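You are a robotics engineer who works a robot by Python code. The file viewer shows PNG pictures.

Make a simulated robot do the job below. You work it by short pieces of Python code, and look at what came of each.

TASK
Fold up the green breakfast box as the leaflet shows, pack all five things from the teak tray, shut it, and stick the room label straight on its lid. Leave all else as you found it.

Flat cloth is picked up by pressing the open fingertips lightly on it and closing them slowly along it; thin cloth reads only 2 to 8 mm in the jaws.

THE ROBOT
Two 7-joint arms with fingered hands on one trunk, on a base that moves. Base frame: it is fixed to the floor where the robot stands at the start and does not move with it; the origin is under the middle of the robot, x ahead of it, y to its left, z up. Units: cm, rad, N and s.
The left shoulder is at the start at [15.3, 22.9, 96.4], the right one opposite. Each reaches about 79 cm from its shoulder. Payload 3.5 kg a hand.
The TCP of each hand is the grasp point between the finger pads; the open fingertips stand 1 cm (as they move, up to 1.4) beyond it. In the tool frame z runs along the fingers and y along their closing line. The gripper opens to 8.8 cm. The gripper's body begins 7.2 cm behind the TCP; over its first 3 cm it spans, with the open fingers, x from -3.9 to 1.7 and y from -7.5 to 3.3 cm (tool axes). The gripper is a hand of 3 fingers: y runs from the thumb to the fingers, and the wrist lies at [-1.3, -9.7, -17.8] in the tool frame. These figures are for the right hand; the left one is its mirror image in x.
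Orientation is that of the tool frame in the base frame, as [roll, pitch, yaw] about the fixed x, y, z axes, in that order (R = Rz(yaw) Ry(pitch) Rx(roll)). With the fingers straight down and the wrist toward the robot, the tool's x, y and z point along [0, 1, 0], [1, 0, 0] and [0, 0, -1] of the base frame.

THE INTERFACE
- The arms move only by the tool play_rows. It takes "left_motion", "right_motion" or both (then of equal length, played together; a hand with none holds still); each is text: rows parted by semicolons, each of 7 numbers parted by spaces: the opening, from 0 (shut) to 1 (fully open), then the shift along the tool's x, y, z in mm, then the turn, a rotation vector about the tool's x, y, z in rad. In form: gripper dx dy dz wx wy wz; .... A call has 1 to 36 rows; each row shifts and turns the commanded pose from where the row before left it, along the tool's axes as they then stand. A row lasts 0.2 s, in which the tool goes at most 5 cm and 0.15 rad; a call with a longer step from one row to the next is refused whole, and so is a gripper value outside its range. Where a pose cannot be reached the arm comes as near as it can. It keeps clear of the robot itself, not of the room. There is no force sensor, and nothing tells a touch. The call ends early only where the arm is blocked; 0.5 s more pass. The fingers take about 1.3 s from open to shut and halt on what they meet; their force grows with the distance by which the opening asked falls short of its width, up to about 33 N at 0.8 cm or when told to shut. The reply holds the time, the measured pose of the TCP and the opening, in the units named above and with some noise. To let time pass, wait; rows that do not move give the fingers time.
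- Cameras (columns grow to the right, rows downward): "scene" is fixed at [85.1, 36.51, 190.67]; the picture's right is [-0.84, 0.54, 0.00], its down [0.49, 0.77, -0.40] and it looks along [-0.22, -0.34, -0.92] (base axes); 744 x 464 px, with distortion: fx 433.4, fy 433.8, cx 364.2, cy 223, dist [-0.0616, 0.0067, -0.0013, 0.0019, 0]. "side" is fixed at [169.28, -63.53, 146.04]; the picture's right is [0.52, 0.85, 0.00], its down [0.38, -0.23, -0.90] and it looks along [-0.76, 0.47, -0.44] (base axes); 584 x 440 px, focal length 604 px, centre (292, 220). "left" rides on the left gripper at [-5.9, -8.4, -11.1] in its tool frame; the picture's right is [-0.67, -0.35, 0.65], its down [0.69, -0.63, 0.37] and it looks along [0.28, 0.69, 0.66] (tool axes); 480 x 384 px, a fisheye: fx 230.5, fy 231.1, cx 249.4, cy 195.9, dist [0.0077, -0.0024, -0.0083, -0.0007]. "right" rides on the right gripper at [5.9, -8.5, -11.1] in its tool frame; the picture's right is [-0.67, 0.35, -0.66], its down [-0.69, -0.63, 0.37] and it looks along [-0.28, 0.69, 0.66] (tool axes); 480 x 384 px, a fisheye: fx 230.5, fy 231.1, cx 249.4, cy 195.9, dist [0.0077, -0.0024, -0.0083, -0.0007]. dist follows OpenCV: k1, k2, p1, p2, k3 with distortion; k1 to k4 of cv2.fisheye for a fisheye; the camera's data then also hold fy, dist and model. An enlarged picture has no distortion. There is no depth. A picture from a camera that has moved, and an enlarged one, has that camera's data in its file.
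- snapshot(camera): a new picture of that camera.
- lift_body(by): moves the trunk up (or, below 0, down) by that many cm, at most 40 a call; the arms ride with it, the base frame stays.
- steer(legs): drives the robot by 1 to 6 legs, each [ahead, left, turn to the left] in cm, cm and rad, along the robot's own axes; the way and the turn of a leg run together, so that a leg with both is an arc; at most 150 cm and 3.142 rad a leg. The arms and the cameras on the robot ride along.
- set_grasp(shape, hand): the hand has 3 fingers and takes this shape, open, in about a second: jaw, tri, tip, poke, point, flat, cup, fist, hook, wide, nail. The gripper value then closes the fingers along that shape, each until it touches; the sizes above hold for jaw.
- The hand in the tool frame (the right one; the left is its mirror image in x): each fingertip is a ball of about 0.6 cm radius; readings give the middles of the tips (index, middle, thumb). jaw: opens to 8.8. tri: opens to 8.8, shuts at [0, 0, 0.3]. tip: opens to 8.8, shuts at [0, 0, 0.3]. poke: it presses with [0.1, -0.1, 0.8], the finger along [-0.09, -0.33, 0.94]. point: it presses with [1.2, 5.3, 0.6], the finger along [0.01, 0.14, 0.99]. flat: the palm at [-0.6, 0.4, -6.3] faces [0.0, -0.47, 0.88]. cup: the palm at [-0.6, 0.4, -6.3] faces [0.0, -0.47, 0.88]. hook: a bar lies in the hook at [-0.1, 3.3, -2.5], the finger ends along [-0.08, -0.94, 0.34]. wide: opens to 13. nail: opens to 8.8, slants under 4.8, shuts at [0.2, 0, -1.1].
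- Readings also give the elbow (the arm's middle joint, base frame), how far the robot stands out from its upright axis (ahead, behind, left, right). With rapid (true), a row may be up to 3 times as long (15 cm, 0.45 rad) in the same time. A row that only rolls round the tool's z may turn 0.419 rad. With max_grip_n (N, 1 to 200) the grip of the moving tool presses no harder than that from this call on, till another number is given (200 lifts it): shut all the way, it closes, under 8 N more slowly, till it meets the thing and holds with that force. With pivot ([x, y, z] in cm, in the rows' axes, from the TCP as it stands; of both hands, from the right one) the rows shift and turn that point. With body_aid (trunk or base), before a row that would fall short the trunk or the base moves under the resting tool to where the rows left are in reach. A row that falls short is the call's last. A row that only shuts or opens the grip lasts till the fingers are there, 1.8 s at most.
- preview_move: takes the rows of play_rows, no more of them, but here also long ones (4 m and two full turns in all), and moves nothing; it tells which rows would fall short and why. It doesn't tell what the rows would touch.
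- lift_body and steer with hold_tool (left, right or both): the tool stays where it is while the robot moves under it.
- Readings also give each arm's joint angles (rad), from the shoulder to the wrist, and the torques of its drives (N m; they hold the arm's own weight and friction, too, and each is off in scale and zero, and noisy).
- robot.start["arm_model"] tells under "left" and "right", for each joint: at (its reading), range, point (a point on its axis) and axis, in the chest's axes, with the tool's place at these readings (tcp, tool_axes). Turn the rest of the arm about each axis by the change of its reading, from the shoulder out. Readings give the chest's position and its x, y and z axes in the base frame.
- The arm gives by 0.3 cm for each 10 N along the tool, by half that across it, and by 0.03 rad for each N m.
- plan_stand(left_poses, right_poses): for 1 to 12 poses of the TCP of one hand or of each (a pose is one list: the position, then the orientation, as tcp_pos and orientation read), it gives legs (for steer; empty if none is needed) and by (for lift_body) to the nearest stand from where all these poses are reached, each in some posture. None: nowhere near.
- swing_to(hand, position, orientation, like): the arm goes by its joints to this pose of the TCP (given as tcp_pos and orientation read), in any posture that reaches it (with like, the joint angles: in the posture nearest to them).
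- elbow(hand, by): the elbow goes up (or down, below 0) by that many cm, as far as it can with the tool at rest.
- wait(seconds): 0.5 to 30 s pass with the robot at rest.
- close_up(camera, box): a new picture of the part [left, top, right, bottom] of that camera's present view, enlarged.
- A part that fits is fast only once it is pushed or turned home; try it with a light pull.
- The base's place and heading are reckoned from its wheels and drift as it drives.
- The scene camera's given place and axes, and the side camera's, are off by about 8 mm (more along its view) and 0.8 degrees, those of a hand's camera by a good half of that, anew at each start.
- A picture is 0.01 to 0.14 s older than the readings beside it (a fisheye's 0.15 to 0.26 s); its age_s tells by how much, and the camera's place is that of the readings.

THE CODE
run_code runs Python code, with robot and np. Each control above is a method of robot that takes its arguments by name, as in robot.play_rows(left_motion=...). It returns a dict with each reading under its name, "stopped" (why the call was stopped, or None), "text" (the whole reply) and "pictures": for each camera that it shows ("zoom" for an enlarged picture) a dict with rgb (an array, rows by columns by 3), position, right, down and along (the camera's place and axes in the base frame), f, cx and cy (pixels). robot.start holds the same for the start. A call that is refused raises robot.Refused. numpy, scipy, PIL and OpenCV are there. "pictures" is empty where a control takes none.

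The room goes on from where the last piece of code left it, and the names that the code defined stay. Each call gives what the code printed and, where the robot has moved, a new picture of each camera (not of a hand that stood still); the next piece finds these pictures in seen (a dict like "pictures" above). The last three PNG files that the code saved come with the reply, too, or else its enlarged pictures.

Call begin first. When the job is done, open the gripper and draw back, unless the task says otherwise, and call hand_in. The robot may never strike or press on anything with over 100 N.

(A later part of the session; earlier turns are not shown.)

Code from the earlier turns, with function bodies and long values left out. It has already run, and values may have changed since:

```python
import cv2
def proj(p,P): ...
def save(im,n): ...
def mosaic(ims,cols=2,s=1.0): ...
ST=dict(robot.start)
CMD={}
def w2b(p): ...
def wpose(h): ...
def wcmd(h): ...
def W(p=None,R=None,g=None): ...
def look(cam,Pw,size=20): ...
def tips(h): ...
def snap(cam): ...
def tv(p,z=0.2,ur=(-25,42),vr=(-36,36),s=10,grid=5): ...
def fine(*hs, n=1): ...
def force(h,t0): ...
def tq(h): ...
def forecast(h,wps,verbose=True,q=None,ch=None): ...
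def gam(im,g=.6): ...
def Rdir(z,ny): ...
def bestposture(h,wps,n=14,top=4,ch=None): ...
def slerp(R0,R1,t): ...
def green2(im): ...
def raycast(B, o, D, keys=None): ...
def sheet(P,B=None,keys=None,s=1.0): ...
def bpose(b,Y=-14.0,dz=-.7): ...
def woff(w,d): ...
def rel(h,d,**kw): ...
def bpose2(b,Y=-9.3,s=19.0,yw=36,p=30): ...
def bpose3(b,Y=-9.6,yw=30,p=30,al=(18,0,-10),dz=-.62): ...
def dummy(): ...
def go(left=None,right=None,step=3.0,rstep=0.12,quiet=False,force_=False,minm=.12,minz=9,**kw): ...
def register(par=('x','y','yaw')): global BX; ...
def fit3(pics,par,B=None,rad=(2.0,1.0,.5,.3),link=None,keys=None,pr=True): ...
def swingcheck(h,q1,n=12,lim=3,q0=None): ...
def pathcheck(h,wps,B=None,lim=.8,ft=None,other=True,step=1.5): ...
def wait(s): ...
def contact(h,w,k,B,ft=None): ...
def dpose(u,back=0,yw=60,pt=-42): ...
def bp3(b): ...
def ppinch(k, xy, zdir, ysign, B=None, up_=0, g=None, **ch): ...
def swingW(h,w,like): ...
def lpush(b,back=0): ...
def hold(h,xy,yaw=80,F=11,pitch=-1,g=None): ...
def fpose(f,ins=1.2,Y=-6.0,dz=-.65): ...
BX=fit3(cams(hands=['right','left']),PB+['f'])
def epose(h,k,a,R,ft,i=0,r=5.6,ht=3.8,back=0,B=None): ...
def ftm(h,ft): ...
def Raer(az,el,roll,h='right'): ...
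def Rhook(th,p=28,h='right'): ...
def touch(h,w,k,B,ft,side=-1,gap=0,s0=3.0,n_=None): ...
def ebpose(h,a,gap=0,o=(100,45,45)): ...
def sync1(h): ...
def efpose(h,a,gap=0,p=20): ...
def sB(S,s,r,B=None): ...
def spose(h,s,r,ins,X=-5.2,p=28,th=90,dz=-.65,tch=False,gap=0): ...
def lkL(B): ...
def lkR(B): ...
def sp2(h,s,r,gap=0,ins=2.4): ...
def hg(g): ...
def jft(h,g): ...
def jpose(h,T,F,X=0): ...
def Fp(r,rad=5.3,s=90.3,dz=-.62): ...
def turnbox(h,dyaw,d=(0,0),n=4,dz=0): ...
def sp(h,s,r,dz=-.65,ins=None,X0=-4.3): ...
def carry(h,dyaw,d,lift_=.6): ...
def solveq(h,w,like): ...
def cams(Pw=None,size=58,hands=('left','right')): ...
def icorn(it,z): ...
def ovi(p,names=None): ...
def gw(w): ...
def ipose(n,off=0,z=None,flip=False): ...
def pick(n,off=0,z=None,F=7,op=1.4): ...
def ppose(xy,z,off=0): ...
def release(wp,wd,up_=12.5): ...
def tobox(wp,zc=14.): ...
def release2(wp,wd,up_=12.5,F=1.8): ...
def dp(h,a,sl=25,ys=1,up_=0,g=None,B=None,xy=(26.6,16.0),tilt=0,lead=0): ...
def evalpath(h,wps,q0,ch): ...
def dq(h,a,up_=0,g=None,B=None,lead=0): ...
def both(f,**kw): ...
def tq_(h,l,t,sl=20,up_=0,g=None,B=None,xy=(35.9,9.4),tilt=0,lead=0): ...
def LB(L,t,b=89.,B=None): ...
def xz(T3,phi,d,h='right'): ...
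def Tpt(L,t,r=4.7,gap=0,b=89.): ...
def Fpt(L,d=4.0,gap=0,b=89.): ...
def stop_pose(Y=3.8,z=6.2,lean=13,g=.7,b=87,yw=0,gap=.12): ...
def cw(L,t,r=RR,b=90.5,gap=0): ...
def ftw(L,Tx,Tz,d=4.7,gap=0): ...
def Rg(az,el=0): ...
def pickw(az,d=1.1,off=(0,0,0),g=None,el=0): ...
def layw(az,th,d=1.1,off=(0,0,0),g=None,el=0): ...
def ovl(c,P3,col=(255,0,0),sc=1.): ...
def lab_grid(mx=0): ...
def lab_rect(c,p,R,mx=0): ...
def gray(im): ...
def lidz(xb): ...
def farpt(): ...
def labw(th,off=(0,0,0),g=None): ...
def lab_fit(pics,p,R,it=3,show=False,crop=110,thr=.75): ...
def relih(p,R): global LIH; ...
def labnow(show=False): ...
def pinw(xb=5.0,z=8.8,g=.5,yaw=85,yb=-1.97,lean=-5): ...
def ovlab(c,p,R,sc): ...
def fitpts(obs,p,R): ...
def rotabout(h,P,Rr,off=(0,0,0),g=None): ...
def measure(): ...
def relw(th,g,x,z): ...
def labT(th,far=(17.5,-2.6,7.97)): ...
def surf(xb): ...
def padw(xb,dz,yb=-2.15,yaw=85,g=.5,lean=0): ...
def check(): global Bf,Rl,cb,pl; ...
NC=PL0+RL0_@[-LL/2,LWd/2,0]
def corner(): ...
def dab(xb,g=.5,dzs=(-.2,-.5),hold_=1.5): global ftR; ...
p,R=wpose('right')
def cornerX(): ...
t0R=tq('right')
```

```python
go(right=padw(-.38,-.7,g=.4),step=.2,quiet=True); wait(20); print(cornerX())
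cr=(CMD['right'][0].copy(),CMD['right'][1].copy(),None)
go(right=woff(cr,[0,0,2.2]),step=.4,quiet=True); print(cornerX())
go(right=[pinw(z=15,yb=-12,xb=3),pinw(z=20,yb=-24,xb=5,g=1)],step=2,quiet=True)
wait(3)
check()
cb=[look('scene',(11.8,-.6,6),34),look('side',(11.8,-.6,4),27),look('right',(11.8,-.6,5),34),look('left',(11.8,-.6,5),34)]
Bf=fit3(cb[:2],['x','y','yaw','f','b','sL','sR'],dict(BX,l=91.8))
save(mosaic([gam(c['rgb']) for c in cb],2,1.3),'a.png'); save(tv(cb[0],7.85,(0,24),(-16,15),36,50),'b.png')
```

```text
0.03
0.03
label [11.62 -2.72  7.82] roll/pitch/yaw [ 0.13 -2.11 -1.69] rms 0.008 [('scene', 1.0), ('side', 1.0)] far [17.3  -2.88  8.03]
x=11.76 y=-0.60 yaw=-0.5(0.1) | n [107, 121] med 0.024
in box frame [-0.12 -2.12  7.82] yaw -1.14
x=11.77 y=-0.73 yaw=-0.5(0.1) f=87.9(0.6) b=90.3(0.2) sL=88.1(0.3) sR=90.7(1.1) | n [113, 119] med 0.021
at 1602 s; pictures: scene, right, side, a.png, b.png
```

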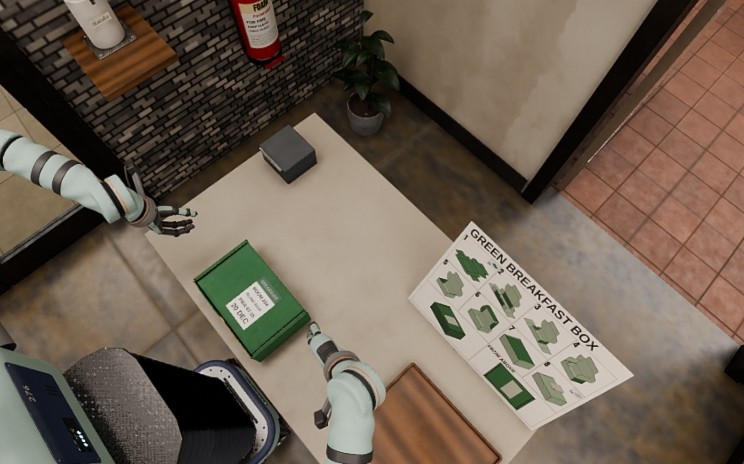

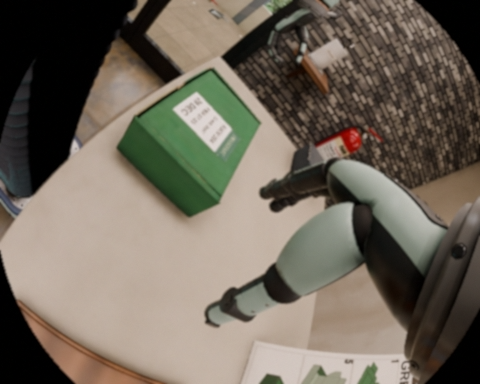

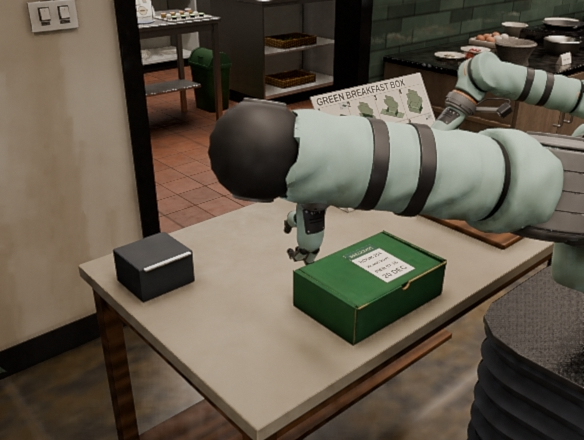

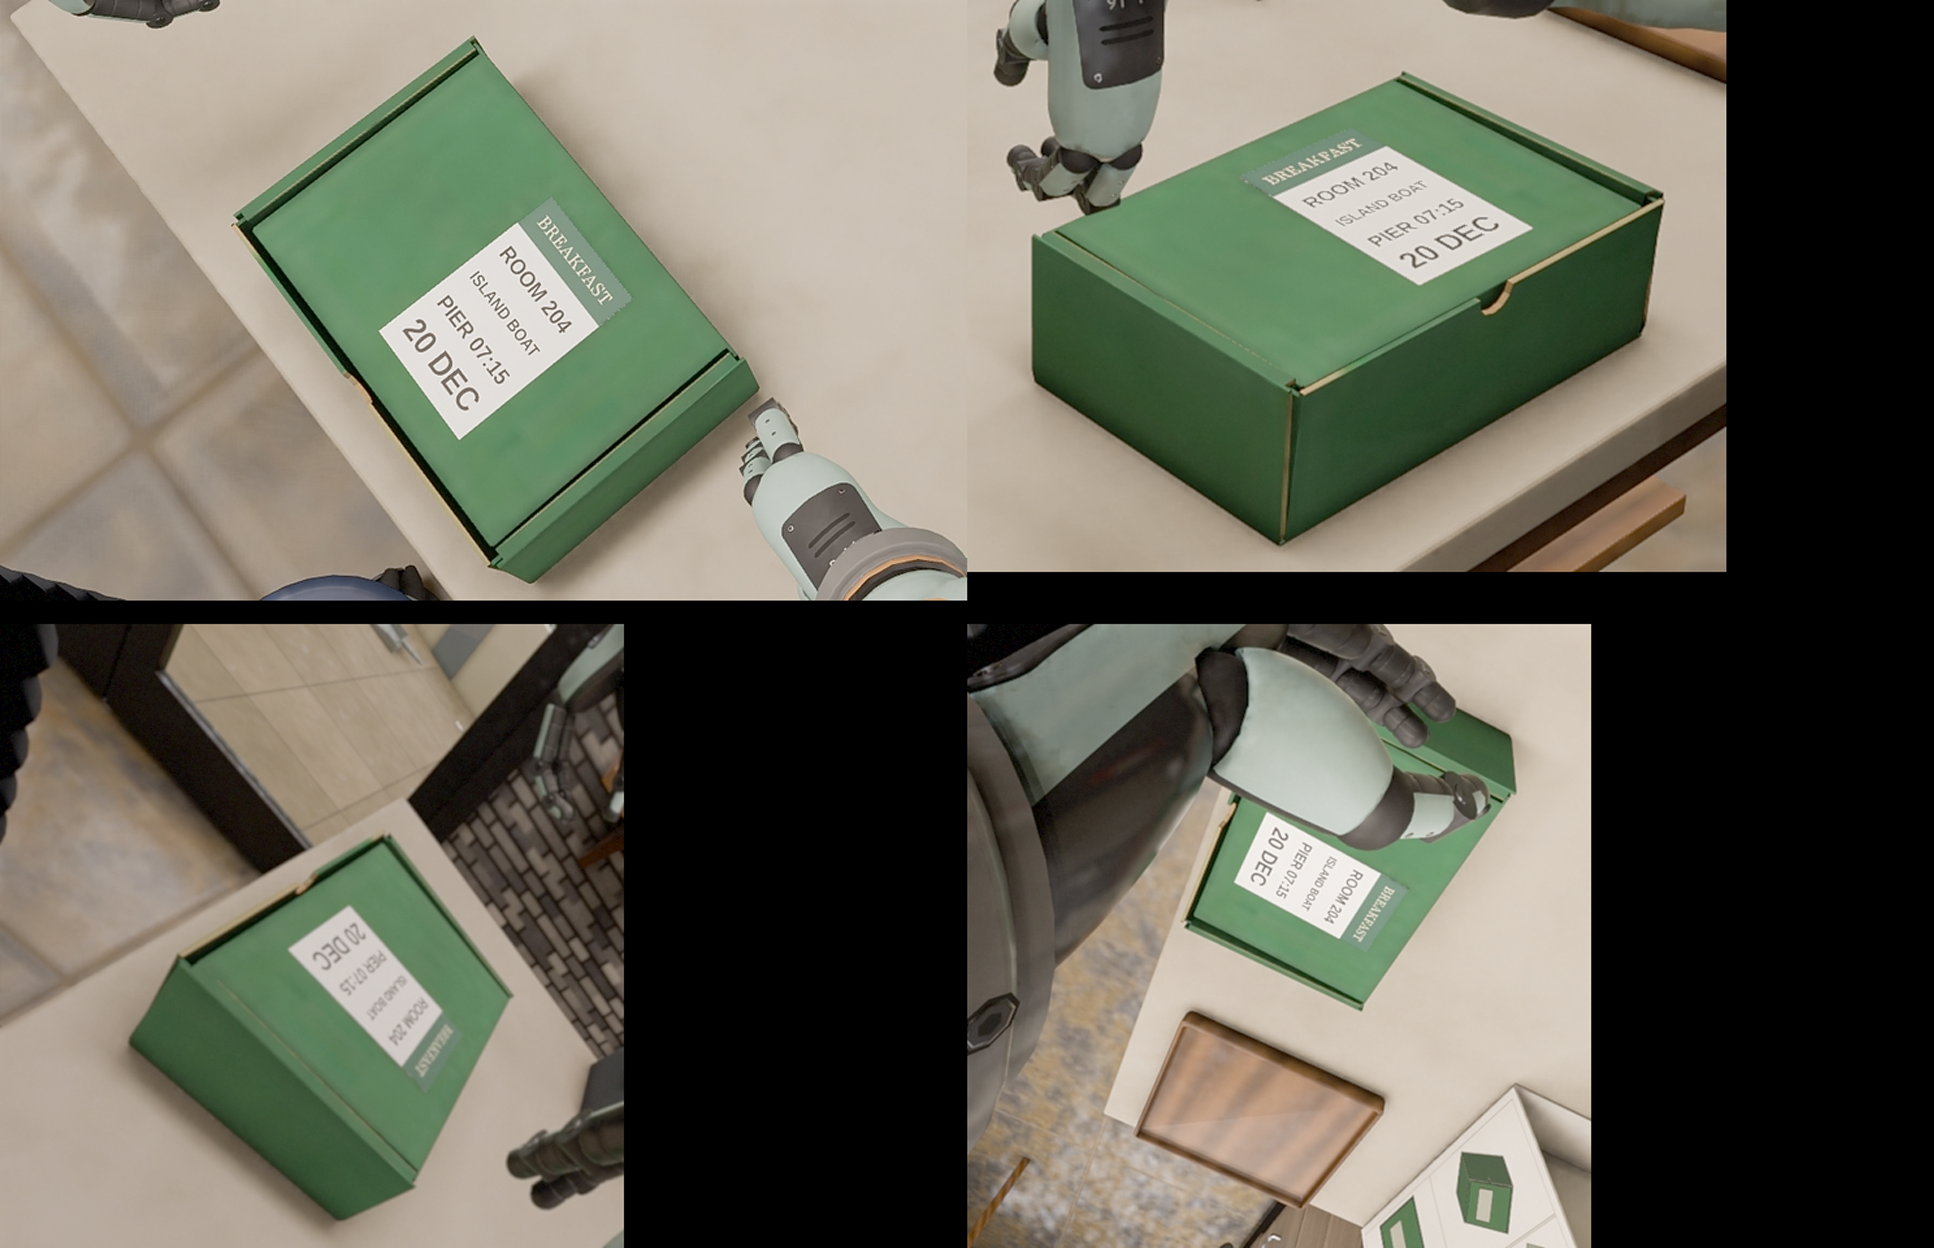

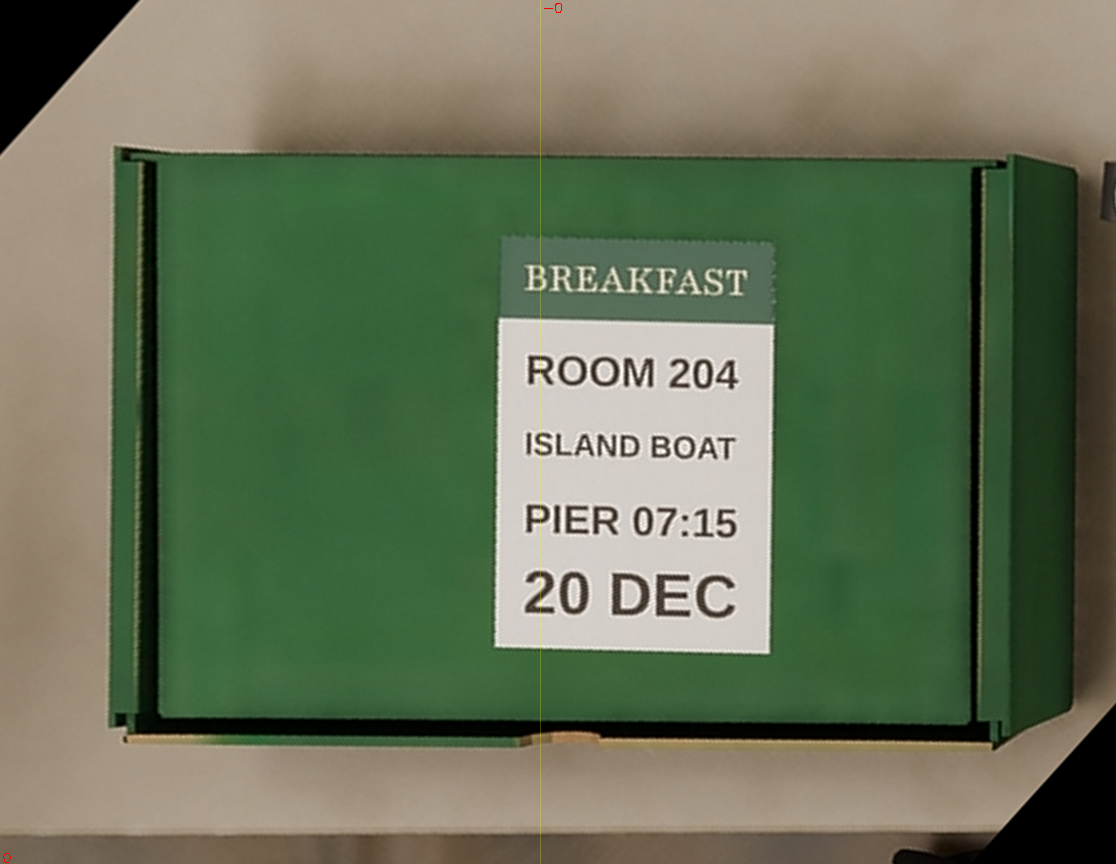

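```python
cl=(CMD['left'][0].copy(),CMD['left'][1].copy(),1.0); cr=(CMD['right'][0].copy(),CMD['right'][1].copy(),1.0)
wl=woff(cl,[3,6,5]); wr=woff(cr,[0,-6,5]); wl=(wl[0],wl[1],1.0); wr=(wr[0],wr[1],1.0)
forecast('left',[wl]); forecast('right',[wr])
go(left=wl,right=wr,step=2,quiet=True,max_grip_n=200)
wait(30); check()
print(np.round(wpose('left')[0],1),np.round(wpose('right')[0],1),ST['left_gripper_width'],ST['right_gripper_width'])
n1,n2=snap('scene'),snap('side'); P0=robot.start['pictures']
save(mosaic([P0['scene']['rgb'],n1['rgb'],P0['side']['rgb'],n2['rgb']],2,1.3),'a.png')
save(cv2.resize((P0['scene']['rgb']//2+n1['rgb']//2).astype(np.uint8),None,fx=2,fy=2),'b.png')
```

```text
left {'margin': 0.32, 'joint': 4.0, 'row': 0.0, 'n': 3.0, 'elbowZ': 48.1, 'err': 0.17, 'sv': 9.8} end q [ 1.58  1.59 -1.55  2.08  1.95 -1.22 -2.24] elbow [-14.75  44.9   49.18]
right {'margin': 0.49, 'joint': 5.0, 'row': 2.0, 'n': 3.0, 'elbowZ': 33.8, 'err': 0.0, 'sv': 10.7} end q [ 0.95  1.17 -0.59  1.62  2.38 -1.6  -0.47] elbow [ -9.56 -53.13  36.09]
label [11.62 -2.72  7.82] roll/pitch/yaw [ 0.13 -2.11 -1.69] rms 0.008 [('scene', 1.0), ('side', 1.0)] far [17.3  -2.88  8.03]
x=11.77 y=-0.70 yaw=-0.5(0.1) | n [110, 124] med 0.030
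in box frame [-0.13 -2.02  7.82] yaw -1.16
[15.9 24.8 24.6] [ 16.6 -30.7  25.4] 8.08 8.35
at 1637 s; pictures: scene, right, left, side, a.png, b.png
```

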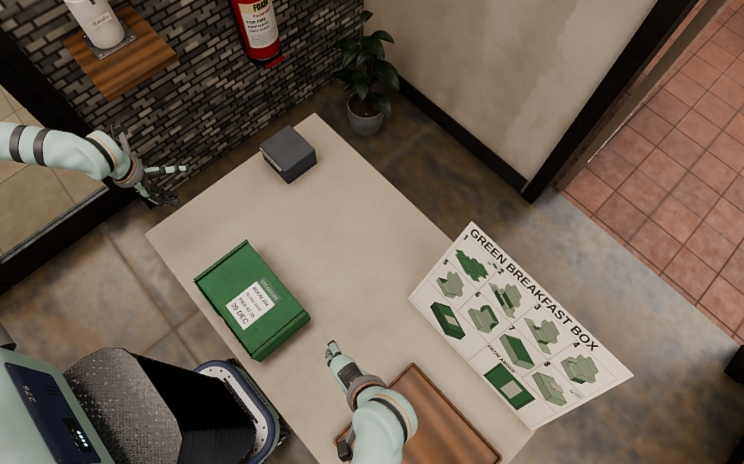

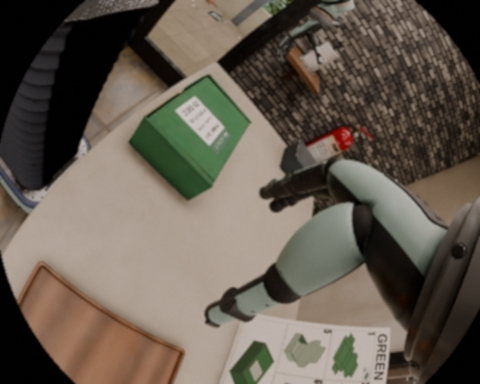

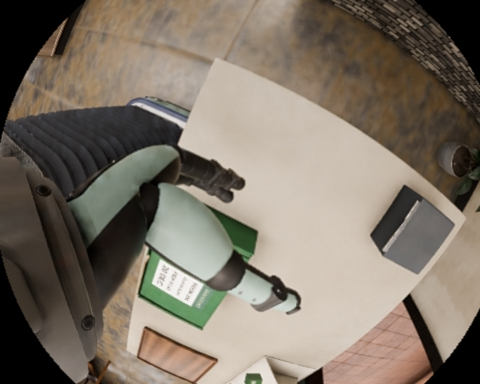

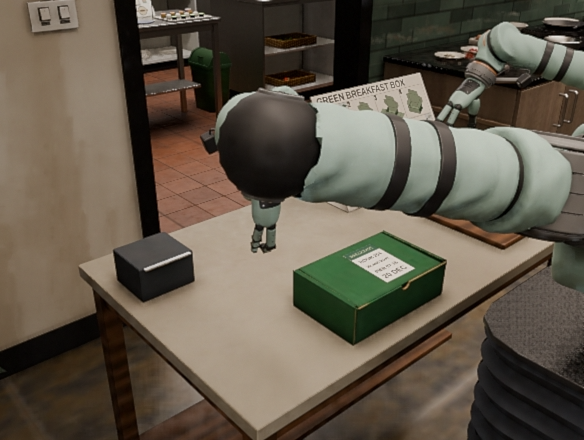

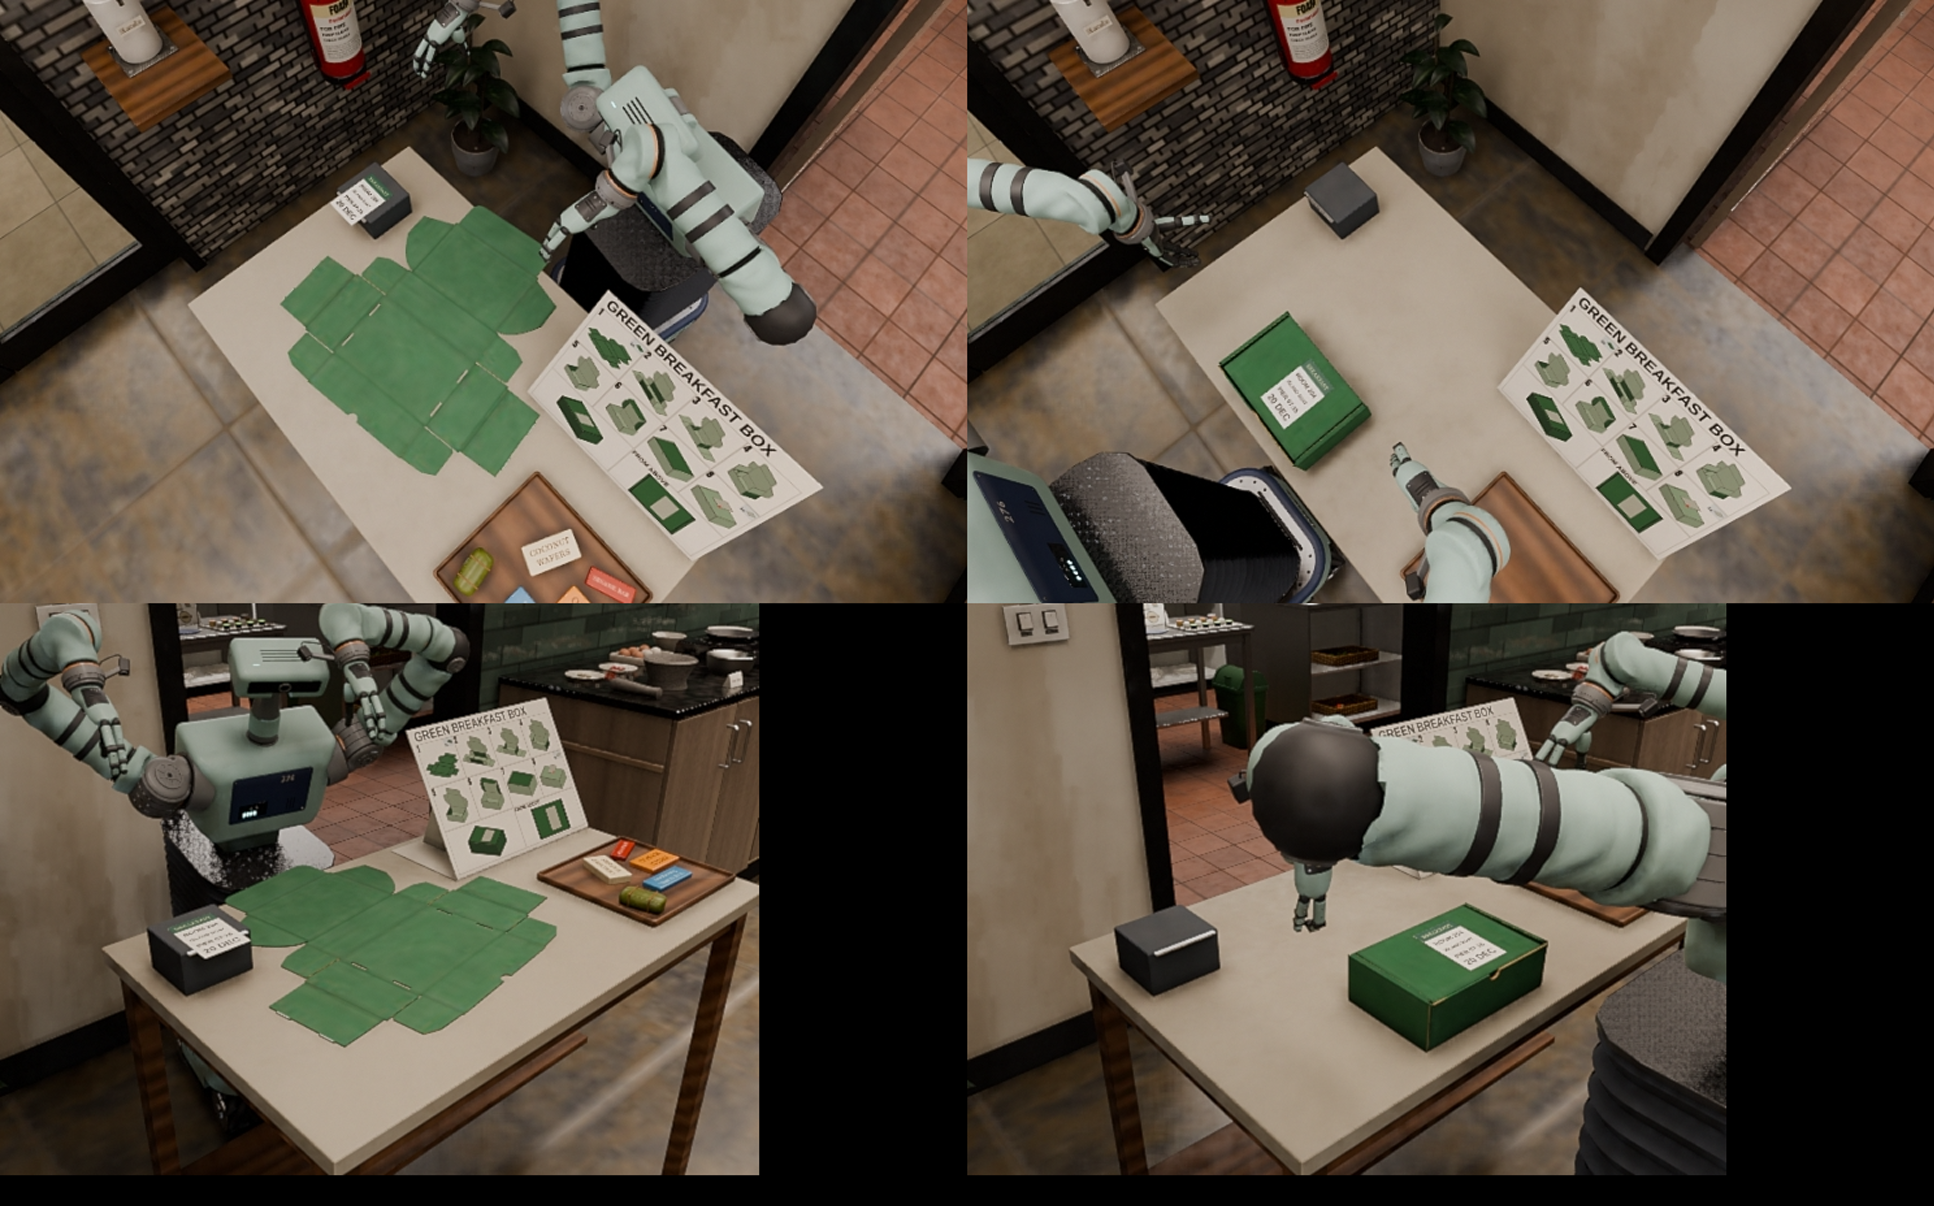

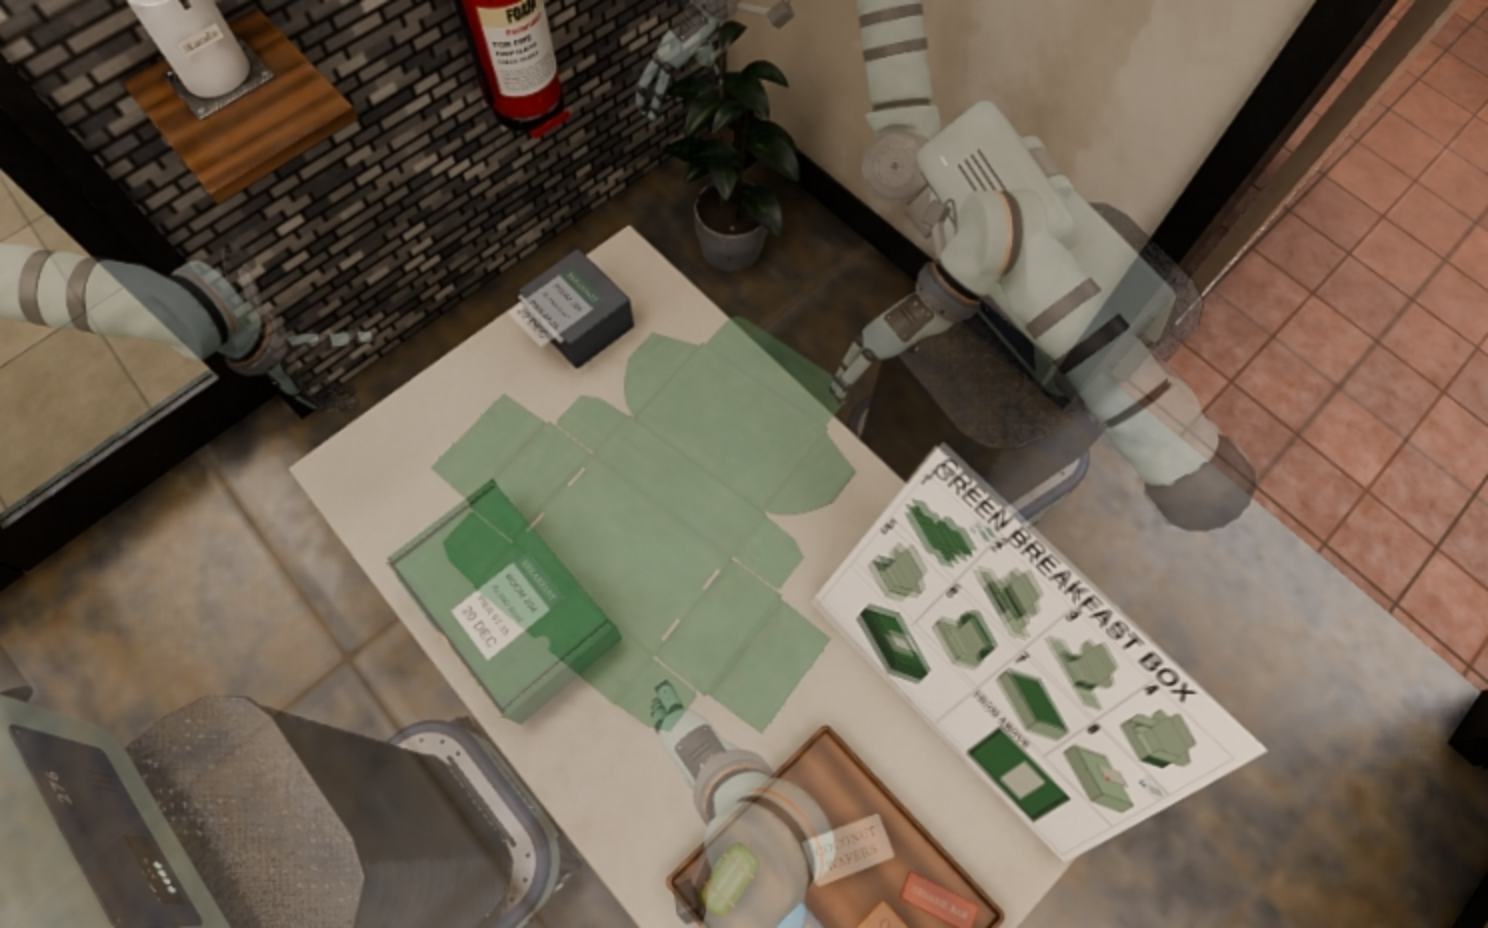

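Request:
hand_in()

```text
Handed in.
```

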